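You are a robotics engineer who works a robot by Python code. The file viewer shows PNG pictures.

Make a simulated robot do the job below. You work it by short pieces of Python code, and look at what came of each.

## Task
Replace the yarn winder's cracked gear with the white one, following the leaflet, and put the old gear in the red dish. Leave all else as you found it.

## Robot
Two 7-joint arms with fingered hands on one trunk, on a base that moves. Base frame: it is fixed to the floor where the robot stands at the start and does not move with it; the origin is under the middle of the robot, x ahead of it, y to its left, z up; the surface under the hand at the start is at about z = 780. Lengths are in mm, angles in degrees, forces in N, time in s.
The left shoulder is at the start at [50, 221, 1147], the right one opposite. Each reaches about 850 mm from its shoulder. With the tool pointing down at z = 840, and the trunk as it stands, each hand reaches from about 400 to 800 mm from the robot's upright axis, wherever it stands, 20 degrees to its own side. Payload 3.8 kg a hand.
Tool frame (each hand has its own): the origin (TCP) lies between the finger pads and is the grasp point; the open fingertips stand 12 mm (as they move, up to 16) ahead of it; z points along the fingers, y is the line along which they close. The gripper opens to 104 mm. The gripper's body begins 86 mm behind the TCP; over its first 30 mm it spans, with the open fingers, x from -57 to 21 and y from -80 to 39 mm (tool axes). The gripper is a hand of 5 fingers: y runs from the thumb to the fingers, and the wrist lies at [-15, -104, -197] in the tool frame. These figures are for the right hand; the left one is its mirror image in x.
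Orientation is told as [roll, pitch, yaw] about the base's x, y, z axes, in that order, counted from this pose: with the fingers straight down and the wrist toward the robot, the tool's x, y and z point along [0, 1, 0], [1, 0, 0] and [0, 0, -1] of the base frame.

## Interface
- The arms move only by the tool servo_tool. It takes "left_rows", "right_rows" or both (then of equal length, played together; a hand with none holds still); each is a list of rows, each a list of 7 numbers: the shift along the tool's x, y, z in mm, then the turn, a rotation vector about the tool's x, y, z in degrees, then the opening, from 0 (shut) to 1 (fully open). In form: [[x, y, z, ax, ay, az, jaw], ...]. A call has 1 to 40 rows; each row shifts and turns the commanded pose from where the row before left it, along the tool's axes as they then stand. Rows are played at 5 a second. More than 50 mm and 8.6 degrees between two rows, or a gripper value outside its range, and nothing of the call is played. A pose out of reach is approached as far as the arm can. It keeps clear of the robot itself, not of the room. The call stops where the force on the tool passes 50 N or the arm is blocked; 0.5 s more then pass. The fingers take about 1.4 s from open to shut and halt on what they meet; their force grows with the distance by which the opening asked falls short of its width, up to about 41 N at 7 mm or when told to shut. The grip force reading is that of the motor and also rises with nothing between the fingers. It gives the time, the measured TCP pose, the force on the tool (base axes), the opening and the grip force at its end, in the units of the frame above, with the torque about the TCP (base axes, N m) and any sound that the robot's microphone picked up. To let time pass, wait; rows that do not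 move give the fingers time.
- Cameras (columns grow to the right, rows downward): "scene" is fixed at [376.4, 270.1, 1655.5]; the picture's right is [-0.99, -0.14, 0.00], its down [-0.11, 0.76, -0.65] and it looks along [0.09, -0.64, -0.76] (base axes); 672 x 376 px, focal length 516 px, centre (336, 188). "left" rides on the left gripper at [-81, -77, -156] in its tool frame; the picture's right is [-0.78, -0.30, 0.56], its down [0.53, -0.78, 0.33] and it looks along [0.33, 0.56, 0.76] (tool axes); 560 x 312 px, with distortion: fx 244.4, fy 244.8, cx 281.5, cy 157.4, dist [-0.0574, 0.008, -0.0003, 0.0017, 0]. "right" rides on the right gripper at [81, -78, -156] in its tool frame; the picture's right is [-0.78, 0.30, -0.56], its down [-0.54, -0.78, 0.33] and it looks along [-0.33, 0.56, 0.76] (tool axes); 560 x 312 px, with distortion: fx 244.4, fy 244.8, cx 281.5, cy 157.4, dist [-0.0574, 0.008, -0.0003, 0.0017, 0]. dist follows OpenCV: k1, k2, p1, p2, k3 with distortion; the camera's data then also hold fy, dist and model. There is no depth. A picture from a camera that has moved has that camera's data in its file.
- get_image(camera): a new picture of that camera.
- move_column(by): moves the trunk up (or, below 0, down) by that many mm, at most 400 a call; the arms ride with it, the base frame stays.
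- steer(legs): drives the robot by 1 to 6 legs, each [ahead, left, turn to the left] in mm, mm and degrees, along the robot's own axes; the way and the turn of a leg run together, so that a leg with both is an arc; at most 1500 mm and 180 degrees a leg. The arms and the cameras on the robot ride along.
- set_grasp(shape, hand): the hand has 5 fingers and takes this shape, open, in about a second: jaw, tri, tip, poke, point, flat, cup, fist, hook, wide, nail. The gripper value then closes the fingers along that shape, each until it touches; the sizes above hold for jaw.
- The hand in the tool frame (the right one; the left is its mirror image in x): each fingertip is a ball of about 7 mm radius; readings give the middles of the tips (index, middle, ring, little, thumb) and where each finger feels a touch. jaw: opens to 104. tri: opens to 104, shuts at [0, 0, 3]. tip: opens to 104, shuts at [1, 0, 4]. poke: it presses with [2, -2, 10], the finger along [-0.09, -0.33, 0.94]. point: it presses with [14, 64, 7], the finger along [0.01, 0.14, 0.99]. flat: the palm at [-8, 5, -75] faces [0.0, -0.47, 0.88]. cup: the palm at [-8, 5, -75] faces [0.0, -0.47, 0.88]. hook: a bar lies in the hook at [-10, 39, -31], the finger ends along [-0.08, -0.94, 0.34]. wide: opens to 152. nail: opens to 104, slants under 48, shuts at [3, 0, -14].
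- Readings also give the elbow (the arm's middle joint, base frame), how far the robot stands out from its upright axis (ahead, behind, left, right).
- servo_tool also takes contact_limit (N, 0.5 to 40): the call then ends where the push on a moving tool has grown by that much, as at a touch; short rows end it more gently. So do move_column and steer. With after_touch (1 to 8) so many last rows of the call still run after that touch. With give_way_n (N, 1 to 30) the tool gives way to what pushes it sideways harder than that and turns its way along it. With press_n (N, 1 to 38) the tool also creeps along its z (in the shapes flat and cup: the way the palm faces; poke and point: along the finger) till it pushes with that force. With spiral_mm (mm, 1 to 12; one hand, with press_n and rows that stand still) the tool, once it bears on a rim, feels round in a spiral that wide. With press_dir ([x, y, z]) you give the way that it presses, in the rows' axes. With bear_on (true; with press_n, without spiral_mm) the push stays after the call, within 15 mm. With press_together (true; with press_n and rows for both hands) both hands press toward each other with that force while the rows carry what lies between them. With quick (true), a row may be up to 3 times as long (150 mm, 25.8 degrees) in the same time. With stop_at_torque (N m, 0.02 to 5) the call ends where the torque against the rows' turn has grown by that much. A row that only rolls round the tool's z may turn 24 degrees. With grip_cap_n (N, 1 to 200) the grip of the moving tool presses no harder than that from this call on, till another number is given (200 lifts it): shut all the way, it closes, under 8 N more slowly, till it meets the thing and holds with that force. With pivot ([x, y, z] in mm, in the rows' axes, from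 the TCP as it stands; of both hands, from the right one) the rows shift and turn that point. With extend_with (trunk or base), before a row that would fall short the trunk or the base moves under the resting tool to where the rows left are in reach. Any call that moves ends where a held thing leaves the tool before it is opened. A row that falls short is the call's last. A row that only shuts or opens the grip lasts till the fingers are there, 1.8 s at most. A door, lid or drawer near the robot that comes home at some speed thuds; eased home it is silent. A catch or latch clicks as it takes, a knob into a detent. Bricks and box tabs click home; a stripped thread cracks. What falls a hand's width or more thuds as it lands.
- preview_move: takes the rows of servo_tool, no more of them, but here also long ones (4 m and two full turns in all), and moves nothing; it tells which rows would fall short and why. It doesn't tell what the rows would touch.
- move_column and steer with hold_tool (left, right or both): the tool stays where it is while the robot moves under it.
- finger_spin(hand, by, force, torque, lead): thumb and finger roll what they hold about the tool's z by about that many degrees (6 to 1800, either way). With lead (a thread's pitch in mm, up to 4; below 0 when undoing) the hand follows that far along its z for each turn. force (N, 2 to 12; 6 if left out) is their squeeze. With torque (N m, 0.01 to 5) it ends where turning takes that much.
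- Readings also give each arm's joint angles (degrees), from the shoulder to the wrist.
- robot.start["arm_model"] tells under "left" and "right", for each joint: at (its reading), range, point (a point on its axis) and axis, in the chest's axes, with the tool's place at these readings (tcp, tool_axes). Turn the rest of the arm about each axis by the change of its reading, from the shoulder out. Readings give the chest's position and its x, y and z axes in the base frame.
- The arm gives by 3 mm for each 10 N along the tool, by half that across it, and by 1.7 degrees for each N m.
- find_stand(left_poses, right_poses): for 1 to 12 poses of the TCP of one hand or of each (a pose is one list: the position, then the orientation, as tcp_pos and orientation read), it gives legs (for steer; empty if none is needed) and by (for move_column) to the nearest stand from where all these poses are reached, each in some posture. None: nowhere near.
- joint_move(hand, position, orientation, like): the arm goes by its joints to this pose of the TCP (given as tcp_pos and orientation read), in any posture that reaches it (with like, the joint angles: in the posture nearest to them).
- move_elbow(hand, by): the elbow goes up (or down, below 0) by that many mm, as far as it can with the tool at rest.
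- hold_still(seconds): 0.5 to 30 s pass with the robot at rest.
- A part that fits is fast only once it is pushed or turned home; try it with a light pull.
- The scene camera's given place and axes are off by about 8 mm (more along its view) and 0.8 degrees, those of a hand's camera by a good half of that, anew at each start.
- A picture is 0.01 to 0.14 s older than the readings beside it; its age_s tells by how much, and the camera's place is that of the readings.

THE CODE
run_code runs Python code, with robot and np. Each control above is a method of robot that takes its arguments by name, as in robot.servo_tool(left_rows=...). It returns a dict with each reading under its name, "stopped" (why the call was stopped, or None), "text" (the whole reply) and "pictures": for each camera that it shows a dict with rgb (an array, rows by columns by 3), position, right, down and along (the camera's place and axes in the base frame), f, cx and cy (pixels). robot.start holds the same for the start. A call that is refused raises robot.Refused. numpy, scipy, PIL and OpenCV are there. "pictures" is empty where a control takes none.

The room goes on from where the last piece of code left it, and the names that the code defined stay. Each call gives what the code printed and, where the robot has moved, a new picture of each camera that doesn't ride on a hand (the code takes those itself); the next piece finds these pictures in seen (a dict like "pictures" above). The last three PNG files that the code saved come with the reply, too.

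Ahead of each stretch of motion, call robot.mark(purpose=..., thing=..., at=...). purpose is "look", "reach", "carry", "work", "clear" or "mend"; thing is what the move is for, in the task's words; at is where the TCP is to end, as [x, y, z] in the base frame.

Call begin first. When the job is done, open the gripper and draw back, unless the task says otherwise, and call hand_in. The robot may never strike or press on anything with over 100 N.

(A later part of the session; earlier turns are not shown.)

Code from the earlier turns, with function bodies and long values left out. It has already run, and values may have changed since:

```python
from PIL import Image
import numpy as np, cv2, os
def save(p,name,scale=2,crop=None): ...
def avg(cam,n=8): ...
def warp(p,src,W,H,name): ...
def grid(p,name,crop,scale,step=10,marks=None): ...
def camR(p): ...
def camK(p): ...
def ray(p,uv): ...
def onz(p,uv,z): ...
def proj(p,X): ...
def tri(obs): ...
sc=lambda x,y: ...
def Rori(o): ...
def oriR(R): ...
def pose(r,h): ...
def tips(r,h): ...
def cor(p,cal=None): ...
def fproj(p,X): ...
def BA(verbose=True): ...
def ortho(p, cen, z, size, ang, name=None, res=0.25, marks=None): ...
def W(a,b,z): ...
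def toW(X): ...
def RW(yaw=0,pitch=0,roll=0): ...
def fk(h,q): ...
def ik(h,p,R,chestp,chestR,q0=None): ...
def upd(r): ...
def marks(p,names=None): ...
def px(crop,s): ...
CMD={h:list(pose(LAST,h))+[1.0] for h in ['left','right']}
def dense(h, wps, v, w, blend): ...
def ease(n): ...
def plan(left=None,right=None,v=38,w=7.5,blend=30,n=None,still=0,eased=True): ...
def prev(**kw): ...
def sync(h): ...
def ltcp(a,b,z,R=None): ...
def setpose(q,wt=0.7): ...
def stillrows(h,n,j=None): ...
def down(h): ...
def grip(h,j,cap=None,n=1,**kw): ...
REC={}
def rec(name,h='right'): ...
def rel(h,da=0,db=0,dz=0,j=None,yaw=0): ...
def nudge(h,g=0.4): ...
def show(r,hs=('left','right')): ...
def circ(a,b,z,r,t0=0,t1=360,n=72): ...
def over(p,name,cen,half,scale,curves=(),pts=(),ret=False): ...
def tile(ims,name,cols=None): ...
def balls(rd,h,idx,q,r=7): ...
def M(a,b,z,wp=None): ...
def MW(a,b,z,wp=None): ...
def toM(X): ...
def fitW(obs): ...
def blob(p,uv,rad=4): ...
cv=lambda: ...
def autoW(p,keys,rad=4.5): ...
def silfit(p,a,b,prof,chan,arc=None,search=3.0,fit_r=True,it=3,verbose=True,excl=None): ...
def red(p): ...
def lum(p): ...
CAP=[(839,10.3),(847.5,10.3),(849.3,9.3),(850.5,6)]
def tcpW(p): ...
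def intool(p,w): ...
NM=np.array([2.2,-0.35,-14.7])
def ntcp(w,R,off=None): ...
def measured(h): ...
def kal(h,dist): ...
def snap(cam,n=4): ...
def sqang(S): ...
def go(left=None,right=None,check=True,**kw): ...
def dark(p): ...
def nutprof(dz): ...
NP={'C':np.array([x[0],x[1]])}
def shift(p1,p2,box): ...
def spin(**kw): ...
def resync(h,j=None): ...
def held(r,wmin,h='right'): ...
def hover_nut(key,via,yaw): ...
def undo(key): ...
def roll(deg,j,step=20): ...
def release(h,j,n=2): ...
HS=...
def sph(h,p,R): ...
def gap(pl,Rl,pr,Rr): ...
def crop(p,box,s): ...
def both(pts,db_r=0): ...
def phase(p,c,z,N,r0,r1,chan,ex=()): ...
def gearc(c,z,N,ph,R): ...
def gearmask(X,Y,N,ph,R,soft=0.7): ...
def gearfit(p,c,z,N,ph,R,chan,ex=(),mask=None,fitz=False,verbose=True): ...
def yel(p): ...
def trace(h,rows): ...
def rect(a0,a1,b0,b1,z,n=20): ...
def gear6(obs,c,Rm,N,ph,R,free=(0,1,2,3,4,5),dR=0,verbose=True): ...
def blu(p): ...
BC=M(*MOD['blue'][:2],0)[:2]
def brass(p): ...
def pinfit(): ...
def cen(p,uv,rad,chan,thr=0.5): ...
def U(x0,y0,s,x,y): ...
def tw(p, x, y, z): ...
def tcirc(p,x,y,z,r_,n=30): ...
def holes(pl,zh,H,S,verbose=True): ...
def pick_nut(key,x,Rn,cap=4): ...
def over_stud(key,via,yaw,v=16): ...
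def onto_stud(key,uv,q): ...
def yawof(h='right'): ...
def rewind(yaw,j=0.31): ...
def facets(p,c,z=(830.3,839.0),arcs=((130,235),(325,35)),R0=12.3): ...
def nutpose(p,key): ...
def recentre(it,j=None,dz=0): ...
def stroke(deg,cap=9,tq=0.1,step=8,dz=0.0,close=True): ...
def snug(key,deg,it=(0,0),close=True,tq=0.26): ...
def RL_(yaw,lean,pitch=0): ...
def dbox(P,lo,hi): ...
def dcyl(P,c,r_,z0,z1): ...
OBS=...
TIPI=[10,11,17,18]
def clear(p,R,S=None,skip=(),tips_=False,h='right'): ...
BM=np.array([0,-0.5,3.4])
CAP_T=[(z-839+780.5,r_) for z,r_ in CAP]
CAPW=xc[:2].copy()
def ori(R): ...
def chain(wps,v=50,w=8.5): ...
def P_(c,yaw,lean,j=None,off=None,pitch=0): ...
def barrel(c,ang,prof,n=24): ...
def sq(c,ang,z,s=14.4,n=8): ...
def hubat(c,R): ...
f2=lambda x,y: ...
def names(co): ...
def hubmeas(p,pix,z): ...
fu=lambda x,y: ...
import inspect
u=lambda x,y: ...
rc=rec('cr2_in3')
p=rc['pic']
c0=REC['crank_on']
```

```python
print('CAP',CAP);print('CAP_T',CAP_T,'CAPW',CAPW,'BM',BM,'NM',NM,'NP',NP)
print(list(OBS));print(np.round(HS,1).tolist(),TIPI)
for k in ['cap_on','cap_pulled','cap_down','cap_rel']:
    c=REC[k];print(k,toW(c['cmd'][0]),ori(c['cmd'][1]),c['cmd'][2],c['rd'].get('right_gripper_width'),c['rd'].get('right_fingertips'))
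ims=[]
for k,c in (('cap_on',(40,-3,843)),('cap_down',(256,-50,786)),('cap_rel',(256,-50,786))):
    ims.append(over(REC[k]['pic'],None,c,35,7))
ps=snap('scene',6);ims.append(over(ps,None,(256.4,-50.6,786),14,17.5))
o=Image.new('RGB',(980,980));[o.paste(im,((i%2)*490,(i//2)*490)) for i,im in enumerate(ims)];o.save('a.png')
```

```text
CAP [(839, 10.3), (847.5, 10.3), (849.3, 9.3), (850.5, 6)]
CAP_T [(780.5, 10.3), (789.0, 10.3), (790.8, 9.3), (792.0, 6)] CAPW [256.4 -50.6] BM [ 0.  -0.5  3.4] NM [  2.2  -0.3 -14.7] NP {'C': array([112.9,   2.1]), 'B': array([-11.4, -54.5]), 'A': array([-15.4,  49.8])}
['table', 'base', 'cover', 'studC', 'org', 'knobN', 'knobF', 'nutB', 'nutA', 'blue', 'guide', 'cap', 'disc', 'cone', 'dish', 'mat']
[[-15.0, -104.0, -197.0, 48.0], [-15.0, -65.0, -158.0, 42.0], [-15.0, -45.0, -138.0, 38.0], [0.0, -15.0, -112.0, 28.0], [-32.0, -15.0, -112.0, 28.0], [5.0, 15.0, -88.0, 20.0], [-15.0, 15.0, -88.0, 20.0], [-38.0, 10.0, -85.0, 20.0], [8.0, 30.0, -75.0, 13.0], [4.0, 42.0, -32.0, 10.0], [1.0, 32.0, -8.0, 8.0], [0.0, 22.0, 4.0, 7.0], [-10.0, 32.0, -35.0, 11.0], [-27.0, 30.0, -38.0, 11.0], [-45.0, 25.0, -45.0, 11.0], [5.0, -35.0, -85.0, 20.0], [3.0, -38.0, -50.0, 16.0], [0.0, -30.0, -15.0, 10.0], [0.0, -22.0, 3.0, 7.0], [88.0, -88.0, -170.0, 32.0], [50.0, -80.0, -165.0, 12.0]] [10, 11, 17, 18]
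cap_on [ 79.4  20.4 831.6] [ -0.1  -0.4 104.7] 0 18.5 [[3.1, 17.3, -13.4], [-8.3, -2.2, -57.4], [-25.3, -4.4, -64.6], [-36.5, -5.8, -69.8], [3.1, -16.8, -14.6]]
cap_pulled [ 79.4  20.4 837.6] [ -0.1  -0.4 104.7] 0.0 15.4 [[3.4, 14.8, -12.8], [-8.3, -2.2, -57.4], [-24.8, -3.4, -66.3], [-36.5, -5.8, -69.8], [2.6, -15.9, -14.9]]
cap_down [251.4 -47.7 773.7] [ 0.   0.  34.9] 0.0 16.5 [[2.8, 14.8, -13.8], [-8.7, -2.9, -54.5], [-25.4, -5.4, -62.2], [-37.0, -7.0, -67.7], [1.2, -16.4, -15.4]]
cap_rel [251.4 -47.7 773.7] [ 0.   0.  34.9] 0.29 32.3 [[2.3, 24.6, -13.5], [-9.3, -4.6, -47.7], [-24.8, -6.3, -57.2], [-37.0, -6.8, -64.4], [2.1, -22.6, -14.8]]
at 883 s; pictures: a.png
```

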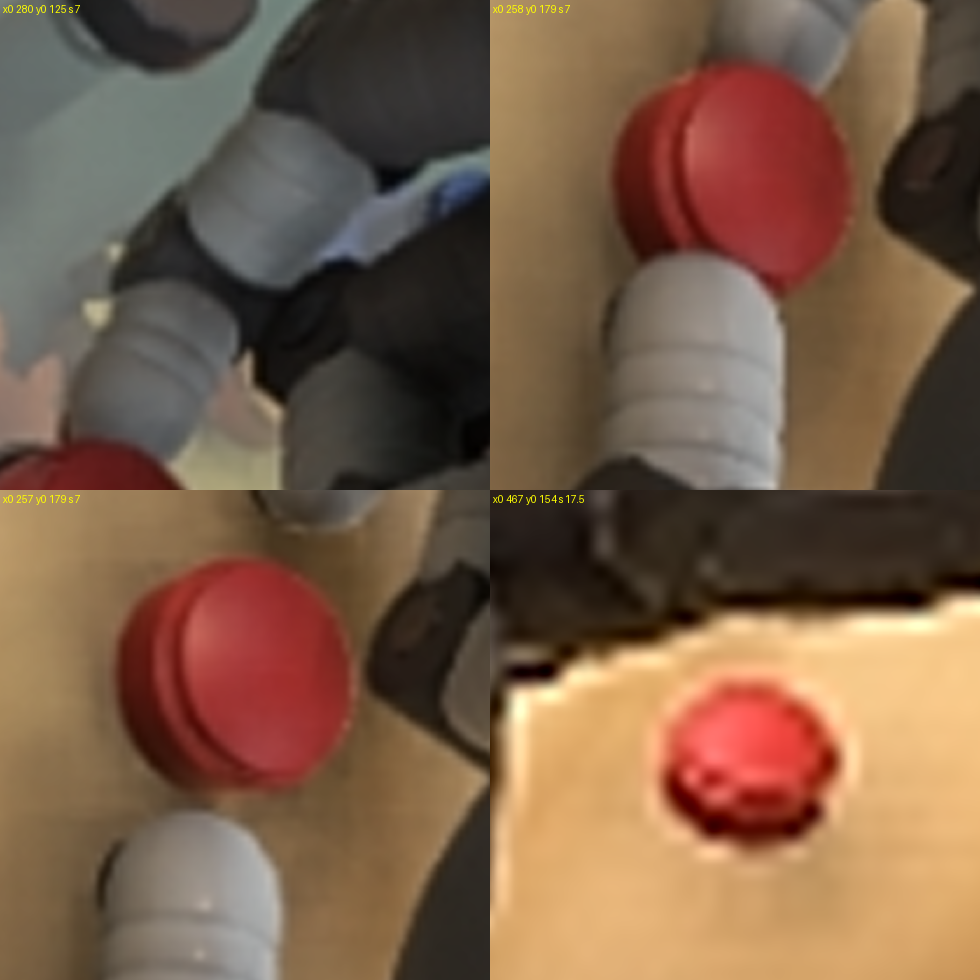

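```python
p=REC['cr2_in3']['pic']
over(p,'b.png',(-54,-4,835),24,20,curves=[sq(BC,-4.7,838,14)])
print(BC)
for yw in (-40,-30,100):
    R=RW(yw)
    print(yw,end=' ')
    chain([rel('right',0,0,28),(ntcp((256.4,-50.6,865),R),R,None),(ntcp((256.4,-50.6,788.5),R),R,None),(ntcp((256.4,-50.6,875),R),R,None),(ntcp((47.4,-0.4,875),R),R,None),(ntcp((47.4,-0.4,844),R),R,None)])
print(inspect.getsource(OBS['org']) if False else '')
print('scene cam W',toW(ps['position']))
```

```text
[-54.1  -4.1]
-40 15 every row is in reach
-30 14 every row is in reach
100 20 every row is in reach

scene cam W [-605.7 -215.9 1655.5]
at 883 s; pictures: scene, b.png
```

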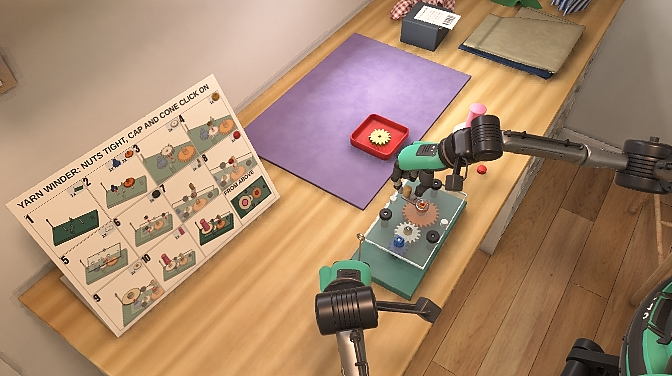

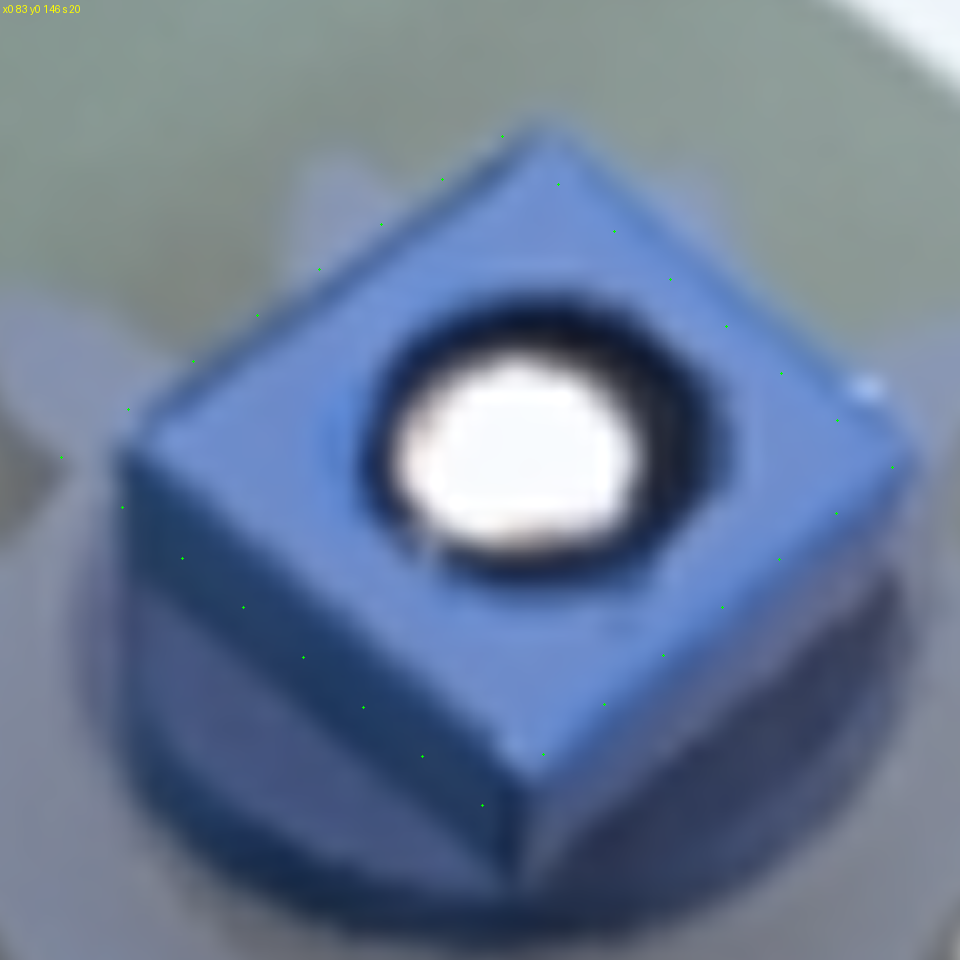

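```python
robot.mark(purpose='clear',thing='crank',at=[float(x) for x in W(48,36.7,885)])
r=release('right',0.22,1)
print(r.get('stopped'),r['right_gripper_width'],r['right_ft_force'])
Rc=RW(-40)
tg=ntcp((256.4,-50.6,835),Rc)
robot.mark(purpose='reach',thing='red cap',at=[float(x) for x in ntcp((256.4,-50.6,788.5),Rc)])
wps=[rel('right',0,0,32),(W(170,-15,885),RW(-22),0.4),(tg,Rc,0.6)]
r=go(right=wps,v=30,blend=14,still=1)
r=upd(robot.set_grasp(shape='nail',hand='right'));CMD['right'][2]=1.0;show(r,['right'])
rc=rec('cap2_h');p=rc['pic']
x=silfit(p,256.4,-50.6,CAP_T,red(p))
over(p,'b.png',(256.4,-50.6,786),30,16,curves=[circ(x[0],x[1],z,r_) for z,r_ in CAP_T[:2]])
Image.fromarray(p['rgb']).resize((1400,780),Image.BICUBIC).save('a.png')
ps=snap('scene',6);over(ps,'c.png',(47,10,843),45,11)
```

```text
None 21.0 [0.5, 0.1, 1.1]
t 886.6 stopped: None
  right W [257.8 -52.2 820.9] ori [  0.1   0.1 -40. ] F [0.2, -1.4, 0.4]  M [0.0, 0.02, -0.01] w 63.9 gf 0.1
   | right joints allow a turn about the tool's z of: [110.0, -220.0]
   meas-cmd right [-0.5 -0.4  0.6] [-0.01, 0.14, -0.0]
   est right [257.7 -52.  820.6]
t 887.5 stopped: None
  right W [257.4 -52.1 820.9] ori [  0.1   0.1 -39.9] F [0.7, 0.5, 0.3]  M [0.0, -0.01, 0.01] w 102.2 gf 0.1
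  fit right [257.29, -51.27, 0.14] n 124 mad 0.10
at 887 s; pictures: scene, b.png, a.png, c.png
```

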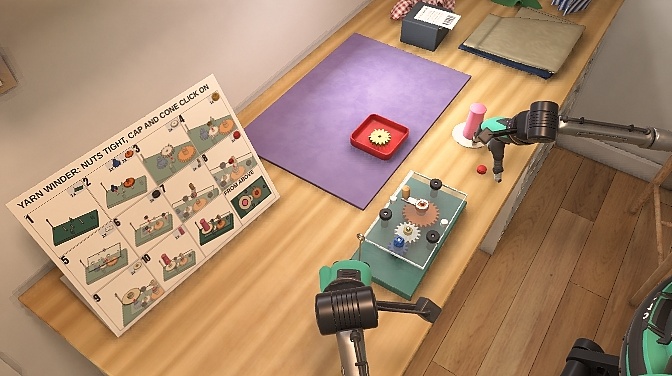

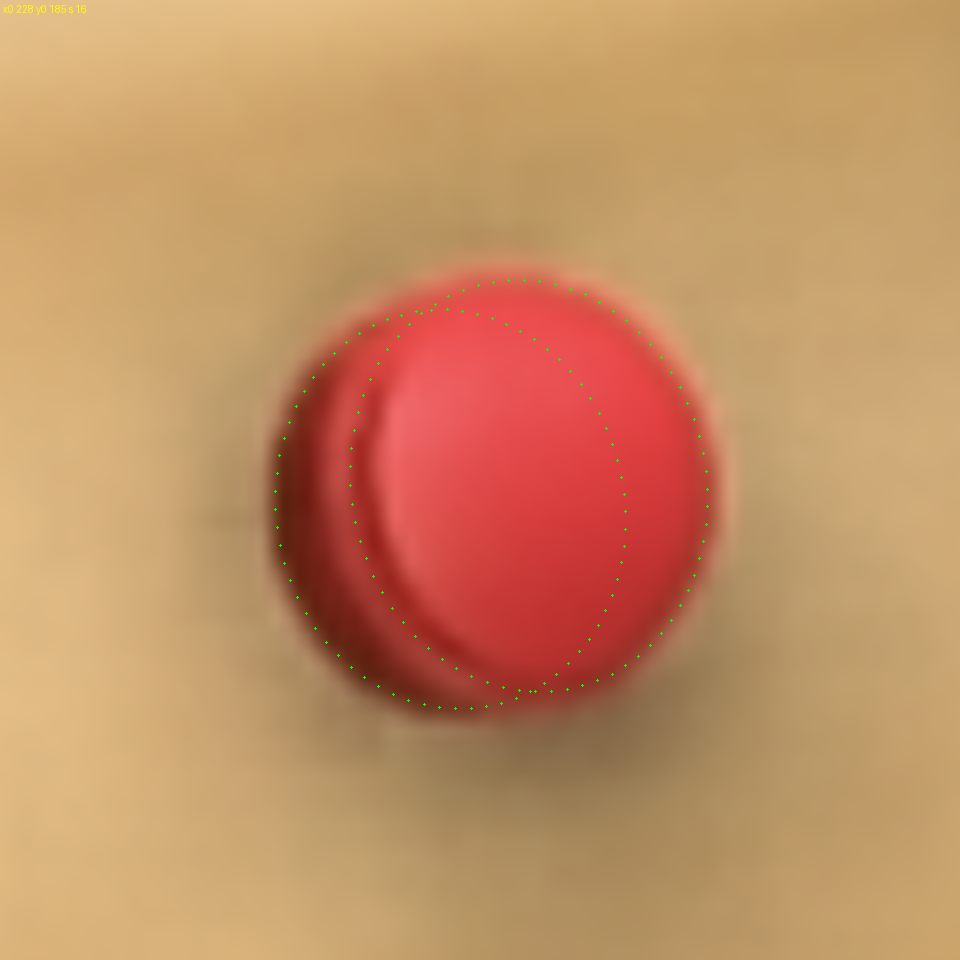

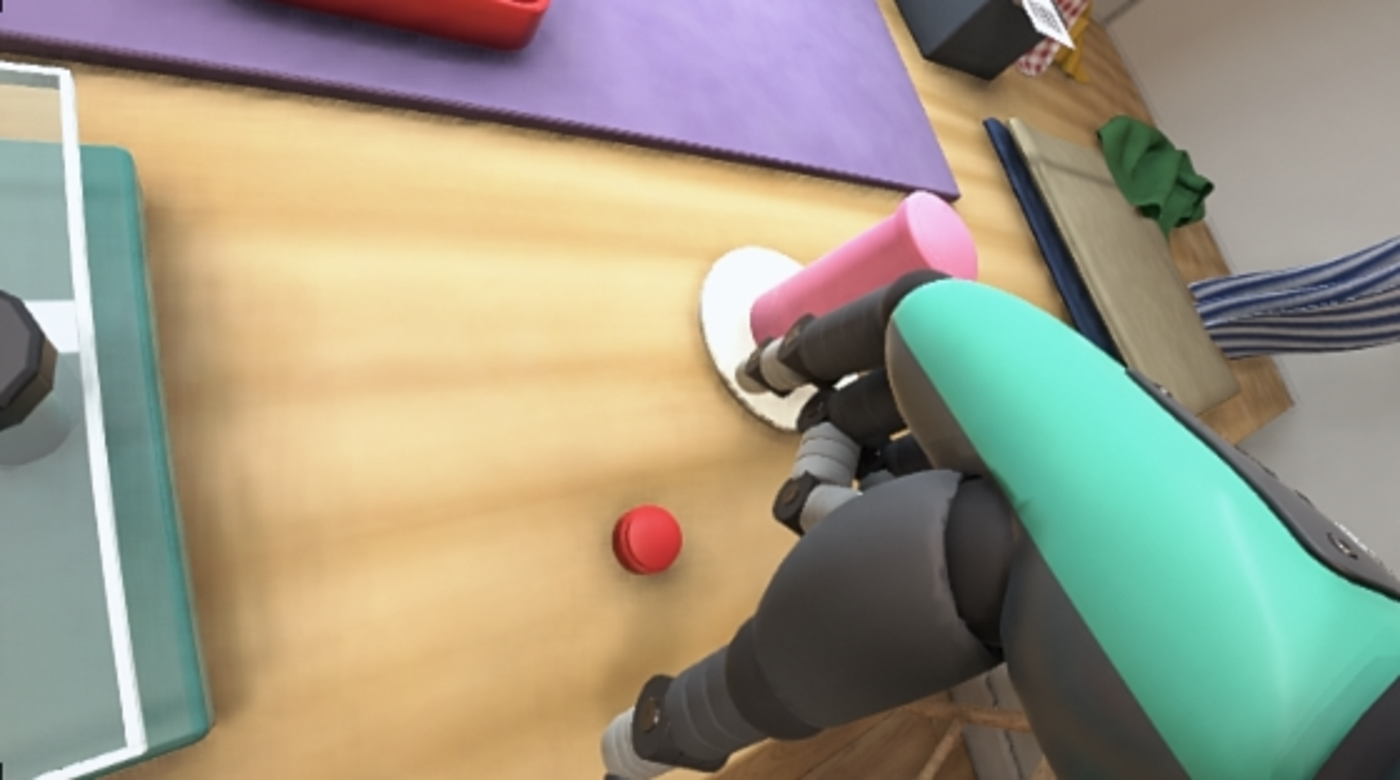

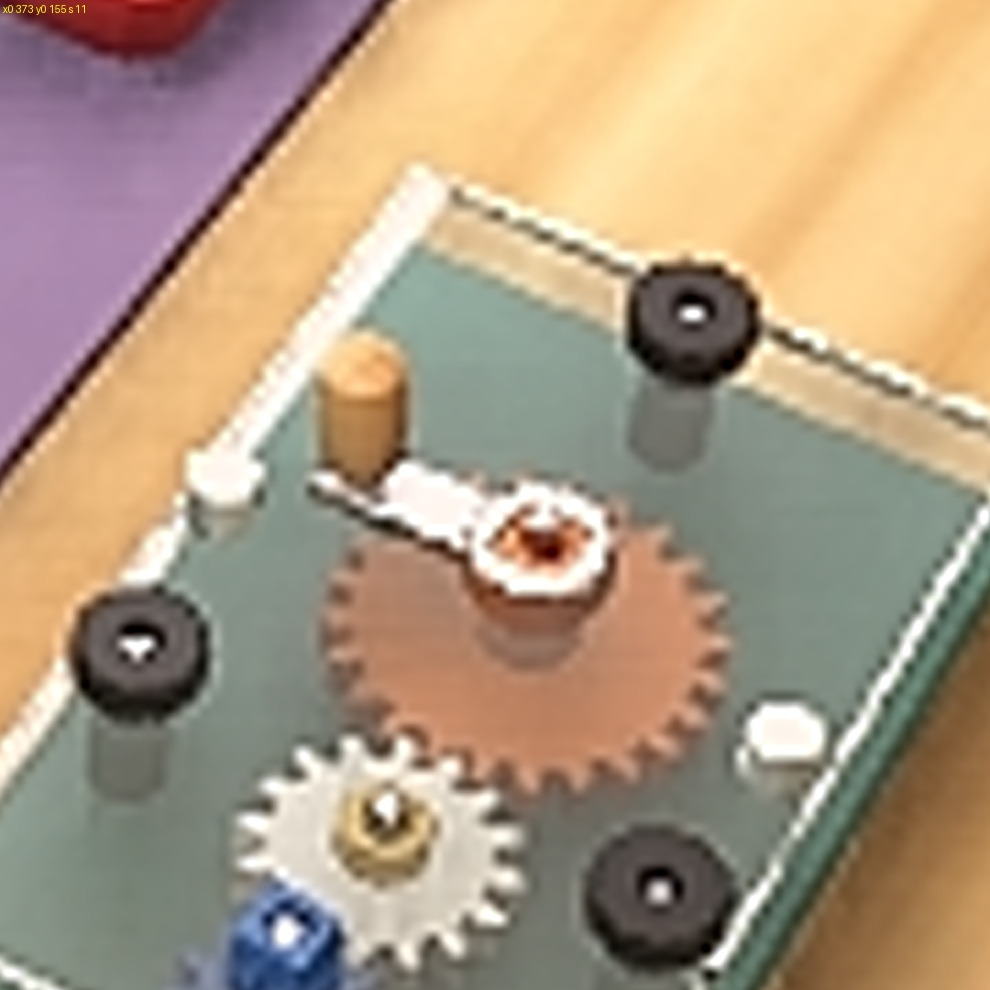

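```python
cw=np.array([257.3,-51.3])
wps=[(ntcp((*cw,826),Rc),Rc,0.31),(ntcp((*cw,790.5),Rc),Rc,0.30)]
r=go(right=[wps[0]],v=2.2,eased=False,quiet=True)
r=go(right=[wps[1]],v=12,still=1)
print(r['right_fingertips'])
rc=rec('cap2_t');p=rc['pic']
x=silfit(p,*cw,CAP_T,red(p));print('in tool',intool(p,(x[0],x[1],786)))
over(p,'b.png',(*cw,786),40,12,curves=[circ(x[0],x[1],z,r_) for z,r_ in CAP_T[:1]]+balls(r,'right',[0,4],p))
```

```text
t 890.2 stopped: None
  right W [259.2 -51.6 776.2] ori [  0.1   0.2 -39.9] F [0.4, 1.0, -0.9]  M [0.0, 0.0, -0.04] w 32.5 gf 0.2
   | right joints allow a turn about the tool's z of: [110.0, -220.0]
   meas-cmd right [-0.   0.8  0.4] [-0.09, 0.21, 0.1]
   est right [259.3 -52.3 775.9]
[[2.0, 22.3, -13.8], [-8.8, -4.5, -47.5], [-24.2, -7.2, -55.1], [-35.7, -8.7, -61.1], [2.0, -24.1, -14.9]]
  fit right [256.79, -51.21, 0.12] n 124 mad 0.10
in tool [  2.7  -0.8 -10.1]
at 890 s; pictures: scene, b.png
```

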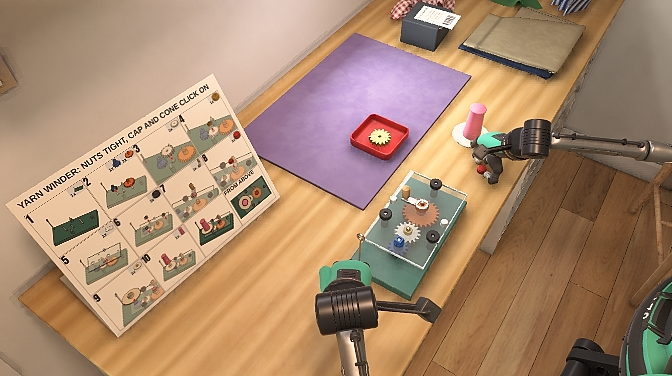

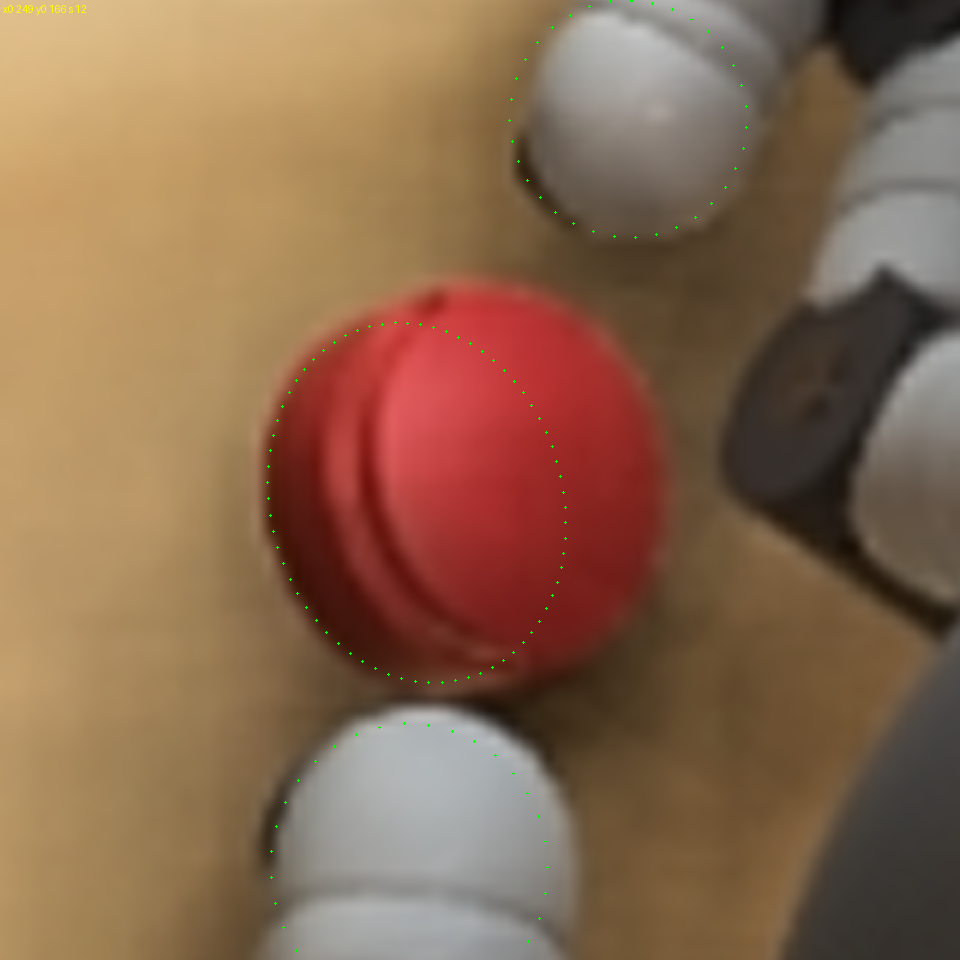

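```python
r=go(right=[rel('right',-0.3,0.1,-2.5)],v=1.5,eased=False,still=1,contact_limit=2.5,filt=False)
r=grip('right',0,cap=7)
rc=rec('cap2_g');p=rc['pic']
x=silfit(p,*cw,CAP_T,red(p),arc=[(130,260),(330,30)]);print('in tool',intool(p,(x[0],x[1],786)))
over(p,'b.png',(*cw,786),40,12,curves=[circ(x[0],x[1],z,r_) for z,r_ in CAP_T[:1]])
```

```text
t 891.0 stopped: None
  right W [258.2 -52.9 773.6] ori [  0.1   0.1 -39.9] F [0.8, -0.3, 0.4]  M [0.01, -0.01, 0.0] w 32.5 gf 0.2
   | right joints allow a turn about the tool's z of: [110.0, -220.0]
   meas-cmd right [-0.8 -0.6  0.2] [0.02, 0.05, 0.08]
t 892.5 stopped: None
  right W [259.3 -52.7 774.3] ori [  0.1   0.1 -39.9] F [0.6, -0.1, 0.2] [0.13, 0.03, 0.07] M [0.0, 0.03, -0.01] w 16.7 gf 7.0
   | right_touch: [[3.5, 10.5, -13.5], -, -, -, [1.8, -10.8, -13.9]]
   | right joints allow a turn about the tool's z of: [110.0, -220.0]
   tips [[2.6, 15.3, -14.2], [-7.6, -4.8, -52.0], [-26.0, -7.3, -60.3], [-35.7, -7.1, -66.0], [3.7, -17.1, -14.7]]
  fit right [256.52, -50.73, 0.04] n 68 mad 0.10
in tool [  2.9  -0.5 -12.6]
at 893 s; pictures: scene, b.png
```

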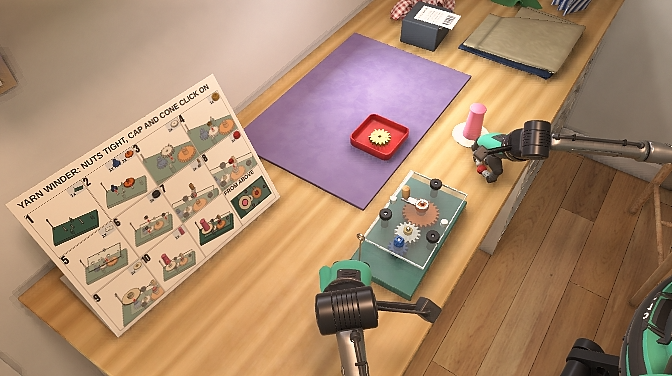

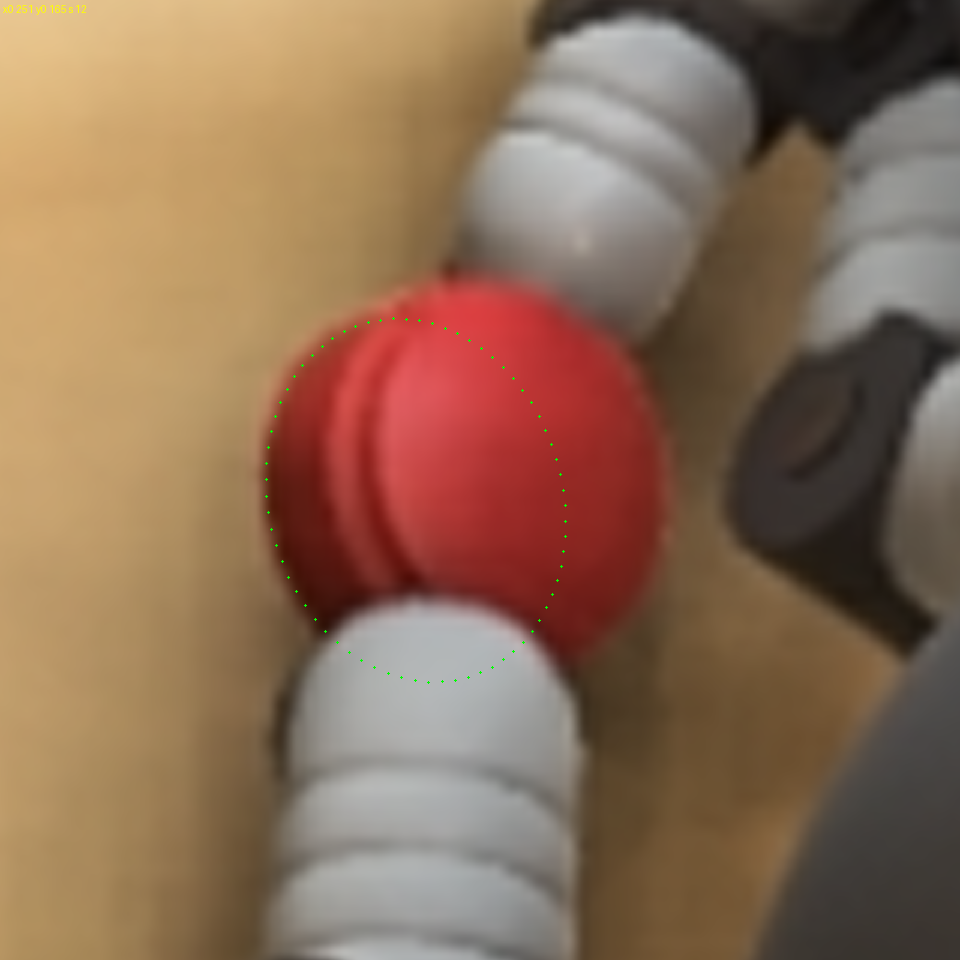

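```python
CAPB=intool(p,(x[0],x[1],780.5));print('cap bottom centre in tool',CAPB)
robot.mark(purpose='carry',thing='red cap',at=[float(v_) for v_ in ntcp((47.4,-0.4,839),Rc,CAPB)])
r=go(right=[rel('right',0,0,22)],v=7,still=1)
rc=rec('cap2_up');p2=rc['pic']
a=crop(REC['cap2_g']['pic'],(251,165,331,245),6);b=crop(p2,(251,165,331,245),6)
o=Image.new('RGB',(960,480));o.paste(a,(0,0));o.paste(b,(480,0));o.save('b.png')
```

```text
cap bottom centre in tool [ 2.9 -0.5 -7.1]
t 893.9 stopped: None
  right W [259.2 -52.2 794.6] ori [ -0.3   0.3 -40. ] F [0.3, -1.4, 0.9]  M [0.06, -0.01, -0.01] w 16.1 gf 6.8
   | right_touch: [[2.4, 8.5, -12.4], -, -, -, [1.1, -11.0, -12.0]]
   | right joints allow a turn about the tool's z of: [50.0, -220.0]
   meas-cmd right [ 0.2  0.1 -0.8] [-0.39, -0.12, -0.02]
   est right [259.  -52.3 795.3]
at 894 s; pictures: scene, b.png
```

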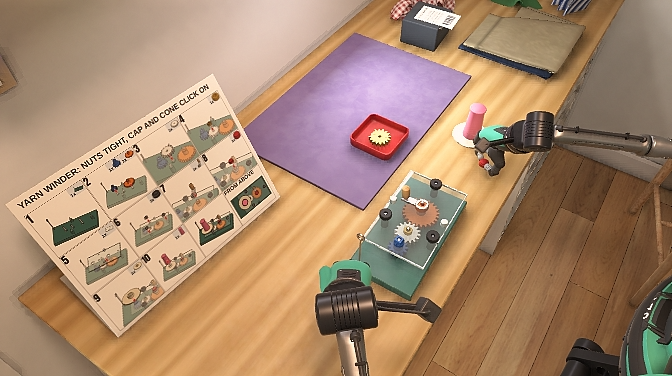

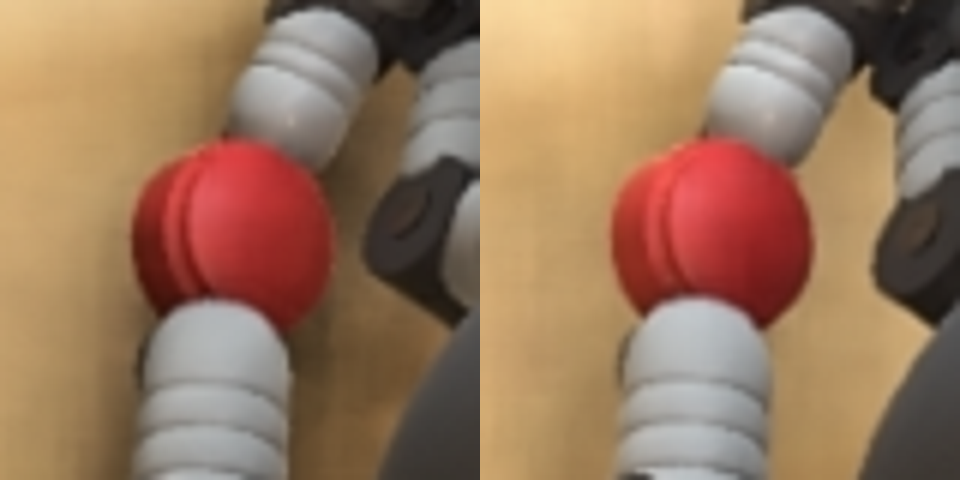

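```python
wps=[(ntcp((235,-46,858),Rc,CAPB),Rc,None),(ntcp((130,-20,870),Rc,CAPB),Rc,None),(ntcp((50,-0.4,868),Rc,CAPB),Rc,None)]
r=go(right=wps,v=16,blend=25,still=1)
rc=rec('cap2_over');p=rc['pic']
over(p,'b.png',(47.4,-0.4,848),40,12,curves=[sq((47.4,-0.4),-2,838,15.4),circ(47.4,-0.4,846,3.5,n=24),circ(47.4,-0.4,838,13.5)])
Image.fromarray(p['rgb']).resize((1400,780),Image.BICUBIC).save('a.png')
```

```text
t 897.9 stopped: None
  right W [ 51.3  -1.6 859.9] ori [ -0.3   0.  -40. ] F [-0.4, 0.1, -0.1]  M [0.02, 0.02, 0.0] w 16.1 gf 6.9
   | right_touch: [[2.9, 9.6, -13.0], -, -, -, [2.0, -10.5, -13.0]]
   | right joints allow a turn about the tool's z of: [10.0, -250.0]
   meas-cmd right [-1.2  0.3 -1. ] [-0.19, -0.23, -0.0]
   est right [ 51.4  -1.5 860.1]
at 898 s; pictures: scene, b.png, a.png
```

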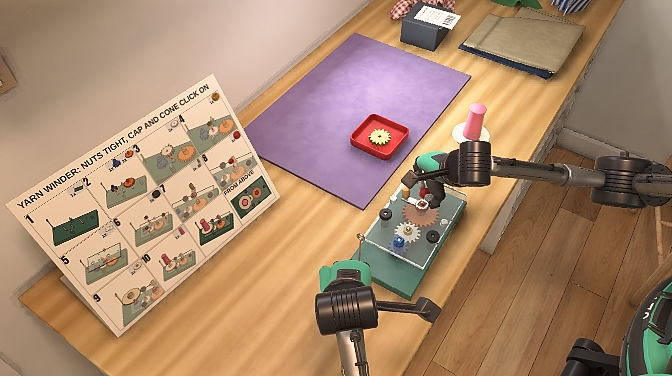

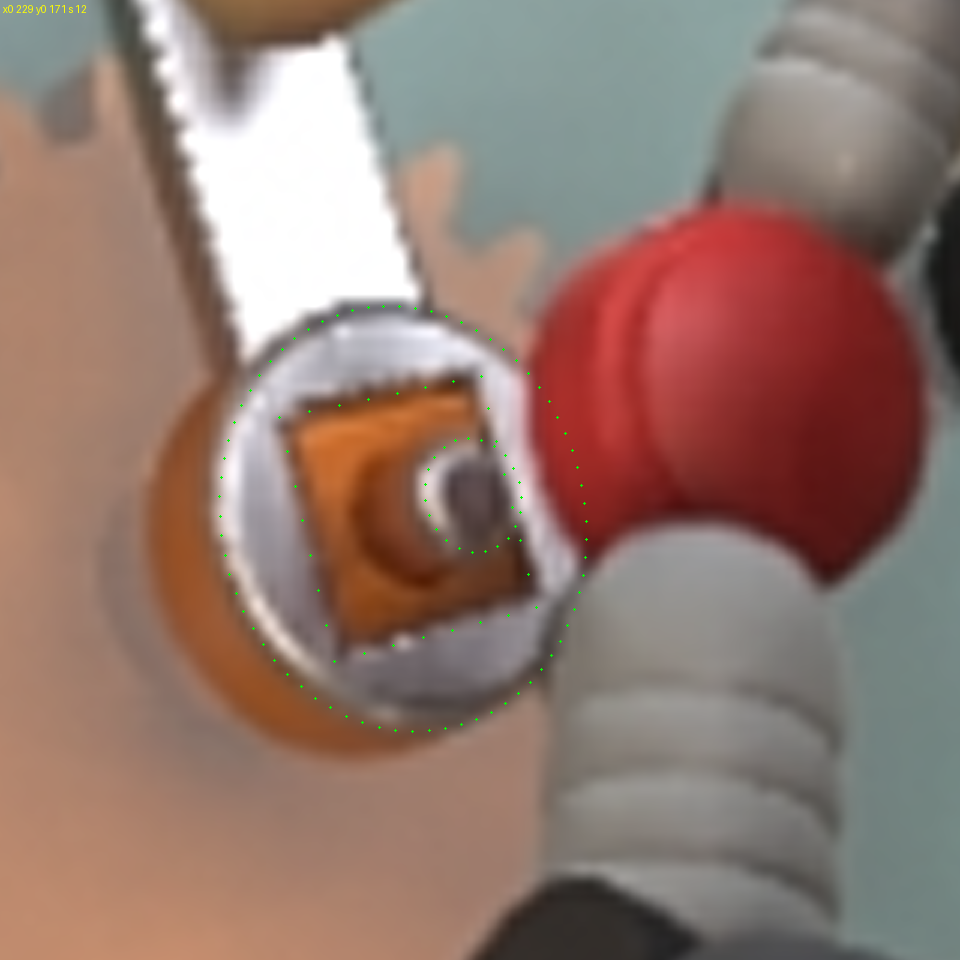

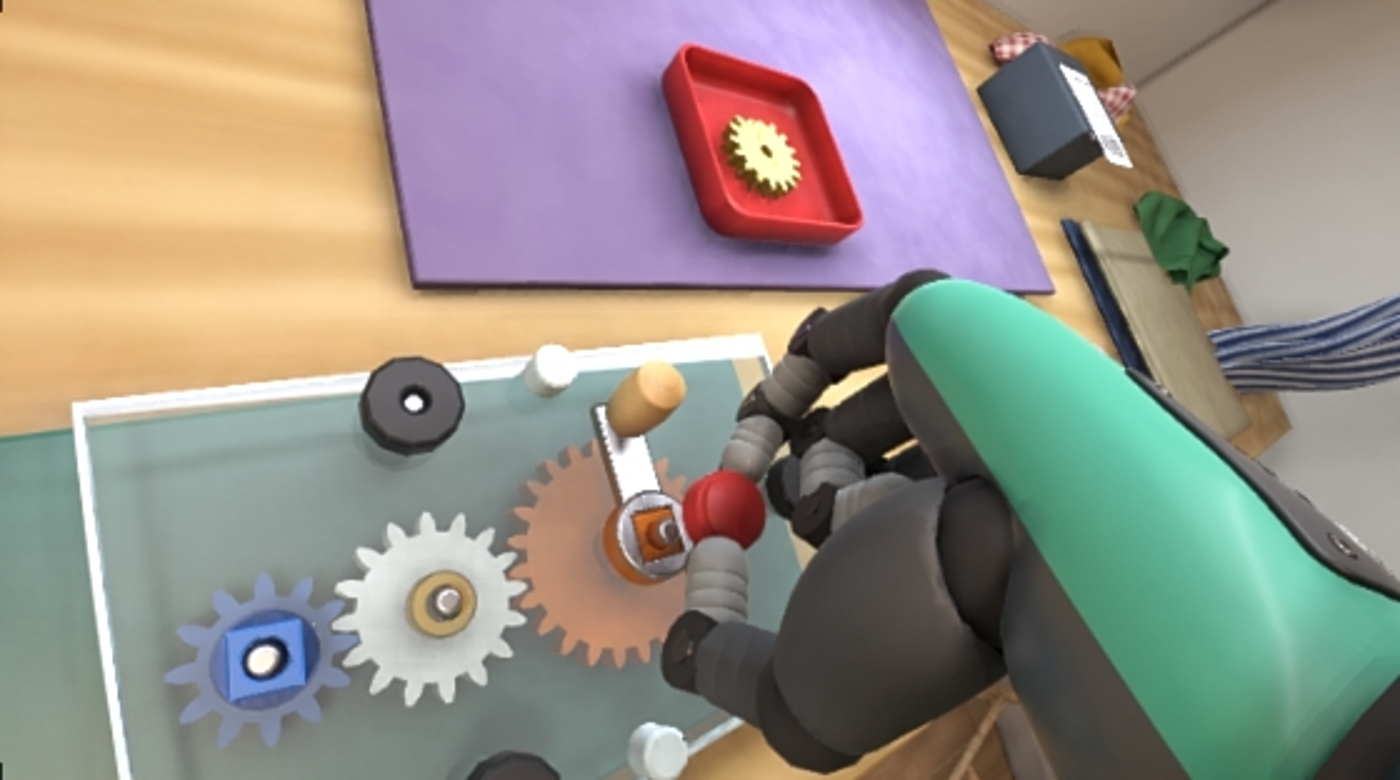

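```python
pb=REC['cap2_over']['pic']
over(pb,'a.png',(-54,-4,835),24,20,curves=[sq(BC,-4.7,838,14)])
AX=np.array([47.3,-0.1])
r=go(right=[(ntcp((*AX,849.5),Rc,CAPB),Rc,None)],v=7,still=0,quiet=True)
r=go(right=[(ntcp((*AX,839),Rc,CAPB),Rc,None)],v=2.2,eased=False,still=1,contact_limit=2.0,filt=False)
rc=rec('cap2_on');p=rc['pic']
over(p,'b.png',(*AX,842),40,12,curves=[circ(*AX,838,13.5)])
print('cap bottom by arm',toW(pose(r,'right')[0]+Rc@CAPB))
```

```text
t 900.2 stopped: stopped in row 3 (right hand): the force on the tool changed by as much as was asked; the commanded pose now lies on the row's line, as far along as the tool got
  right W [ 50.9  -2.  840.8] ori [  0.3   0.  -39.9] F [0.0, -0.2, -0.6]  M [-0.03, -0.01, -0.02] w 16.4 gf 6.8
   | right_touch: [[3.8, 9.0, -13.3], -, -, -, [2.3, -10.7, -14.3]]
   | right joints allow a turn about the tool's z of: [80.0, -250.0]
   meas-cmd right [ 0.9 -0.2 -0. ] [0.11, 0.16, 0.08]
cap bottom by arm [ 48.5  -0.5 847.9]
at 900 s; pictures: scene, a.png, b.png
```

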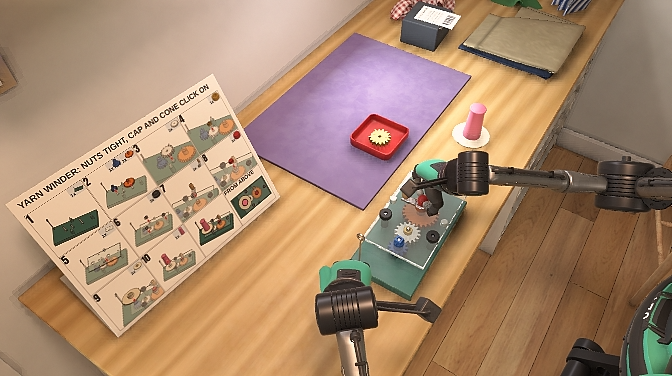

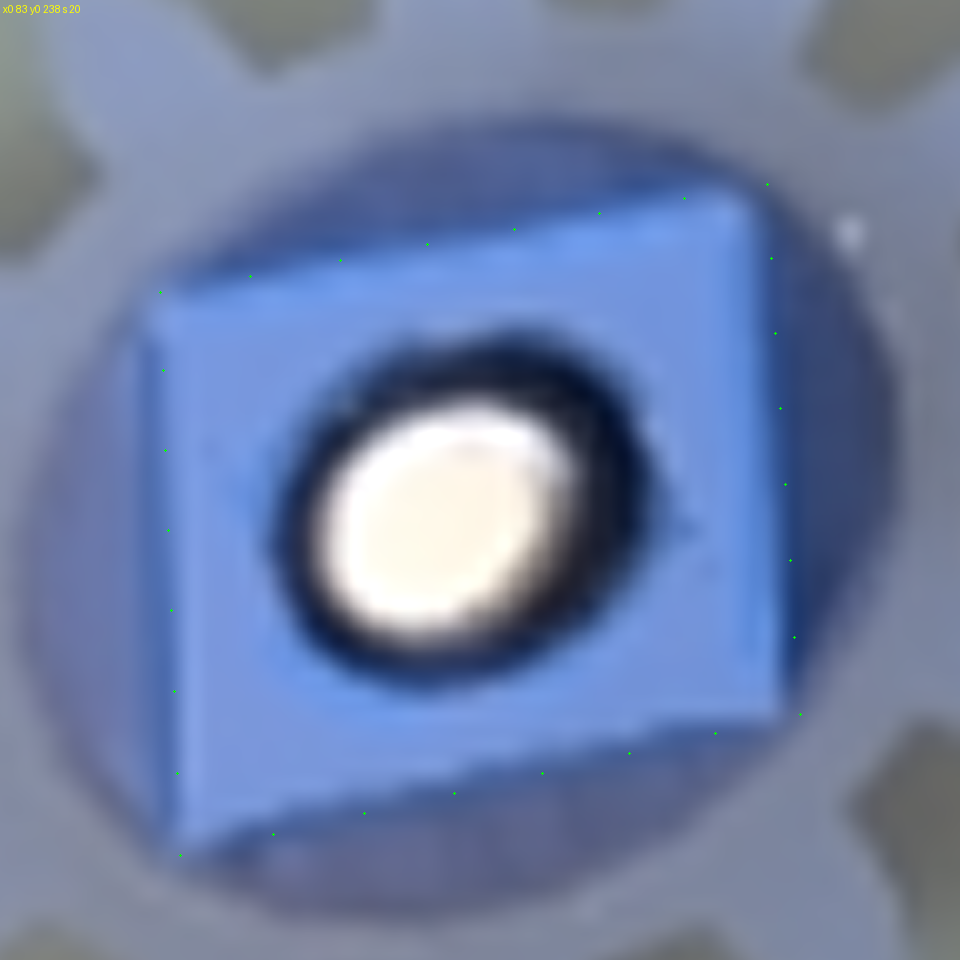

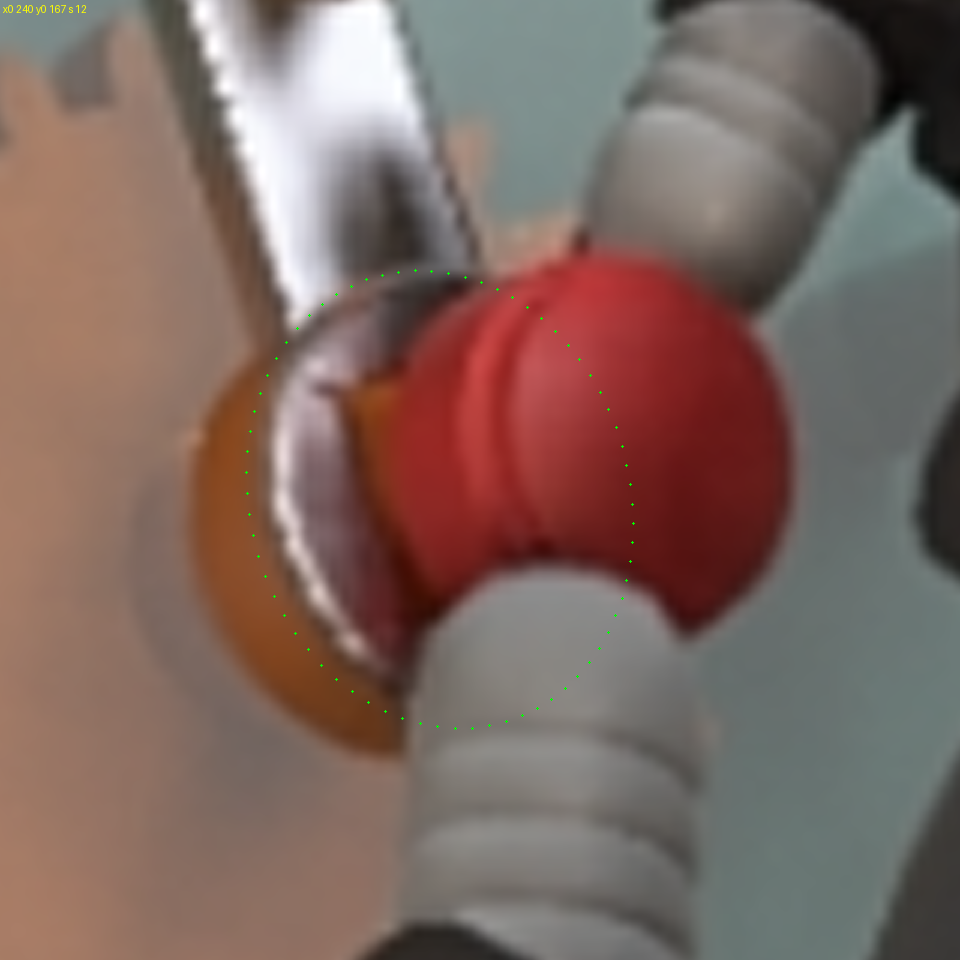

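```python
print(toW(CMD['right'][0]),toW(CMD['right'][0]+Rc@CAPB))
r=go(right=[rel('right',0.3,0,-5)],v=1.3,eased=False,still=2,contact_limit=3.0,filt=False)
rc=rec('cap2_on2');p=rc['pic']
over(p,'b.png',(*AX,842),40,12,curves=[circ(*AX,838,13.5)])
print('cap bottom by arm',toW(pose(r,'right')[0]+Rc@CAPB))
```

```text
[ 50.1  -1.7 840.8] [ 47.6  -0.2 848. ]
t 901.6 stopped: None
  right W [ 49.4  -1.7 835.9] ori [  0.3   0.  -39.9] F [-0.3, 0.0, 1.2] [-0.02, -0.24, 0.51] M [0.01, -0.04, -0.01] w 16.4 gf 7.0
   | right_touch: [[3.2, 9.3, -13.3], -, -, -, [1.8, -10.4, -14.0]]
   | right joints allow a turn about the tool's z of: [20.0, -250.0]
   meas-cmd right [-1.   0.   0.1] [0.11, 0.16, 0.08]
cap bottom by arm [ 46.9  -0.2 843. ]
at 902 s; pictures: scene, b.png
```

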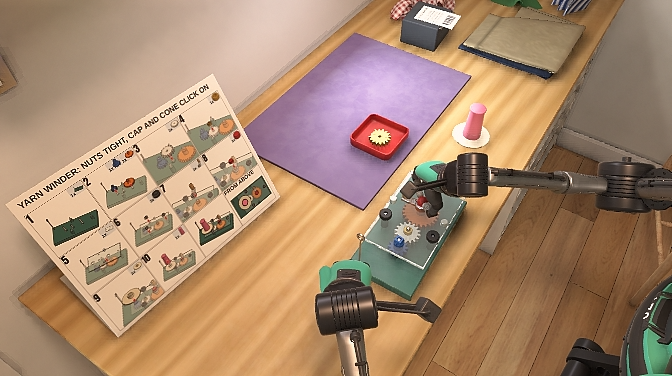

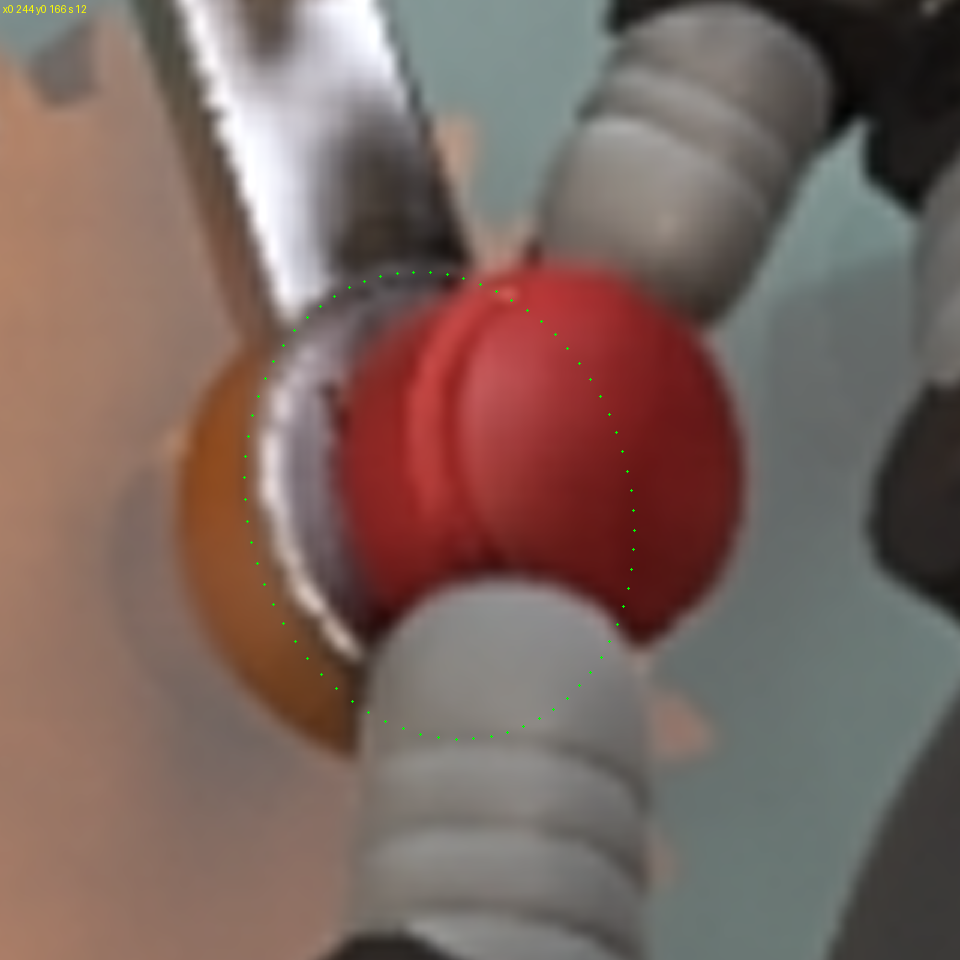

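```python
r=go(right=[rel('right',0,0,-5)],v=1.3,eased=False,still=2,contact_limit=3.5,filt=False)
rc=rec('cap2_on3');p=rc['pic']
over(p,'b.png',(*AX,842),40,12,curves=[circ(*AX,838,13.5)])
print('cap bottom by arm',toW(pose(r,'right')[0]+Rc@CAPB))
```

```text
t 902.9 stopped: stopped in row 4 (right hand): the force on the tool changed by as much as was asked; the commanded pose now lies on the row's line, as far along as the tool got
  right W [ 49.8  -1.4 833.7] ori [  0.3   0.  -39.9] F [-0.1, -0.5, 1.4]  M [0.02, 0.02, -0.03] w 16.7 gf 7.2
   | right_touch: [[2.8, 10.0, -11.5], -, -, -, [1.2, -10.8, -12.1]]
   | right joints allow a turn about the tool's z of: [20.0, -250.0]
   meas-cmd right [-0.6  0.3 -0. ] [0.11, 0.16, 0.08]
cap bottom by arm [ 47.3   0.1 840.8]
at 903 s; pictures: scene, b.png
```

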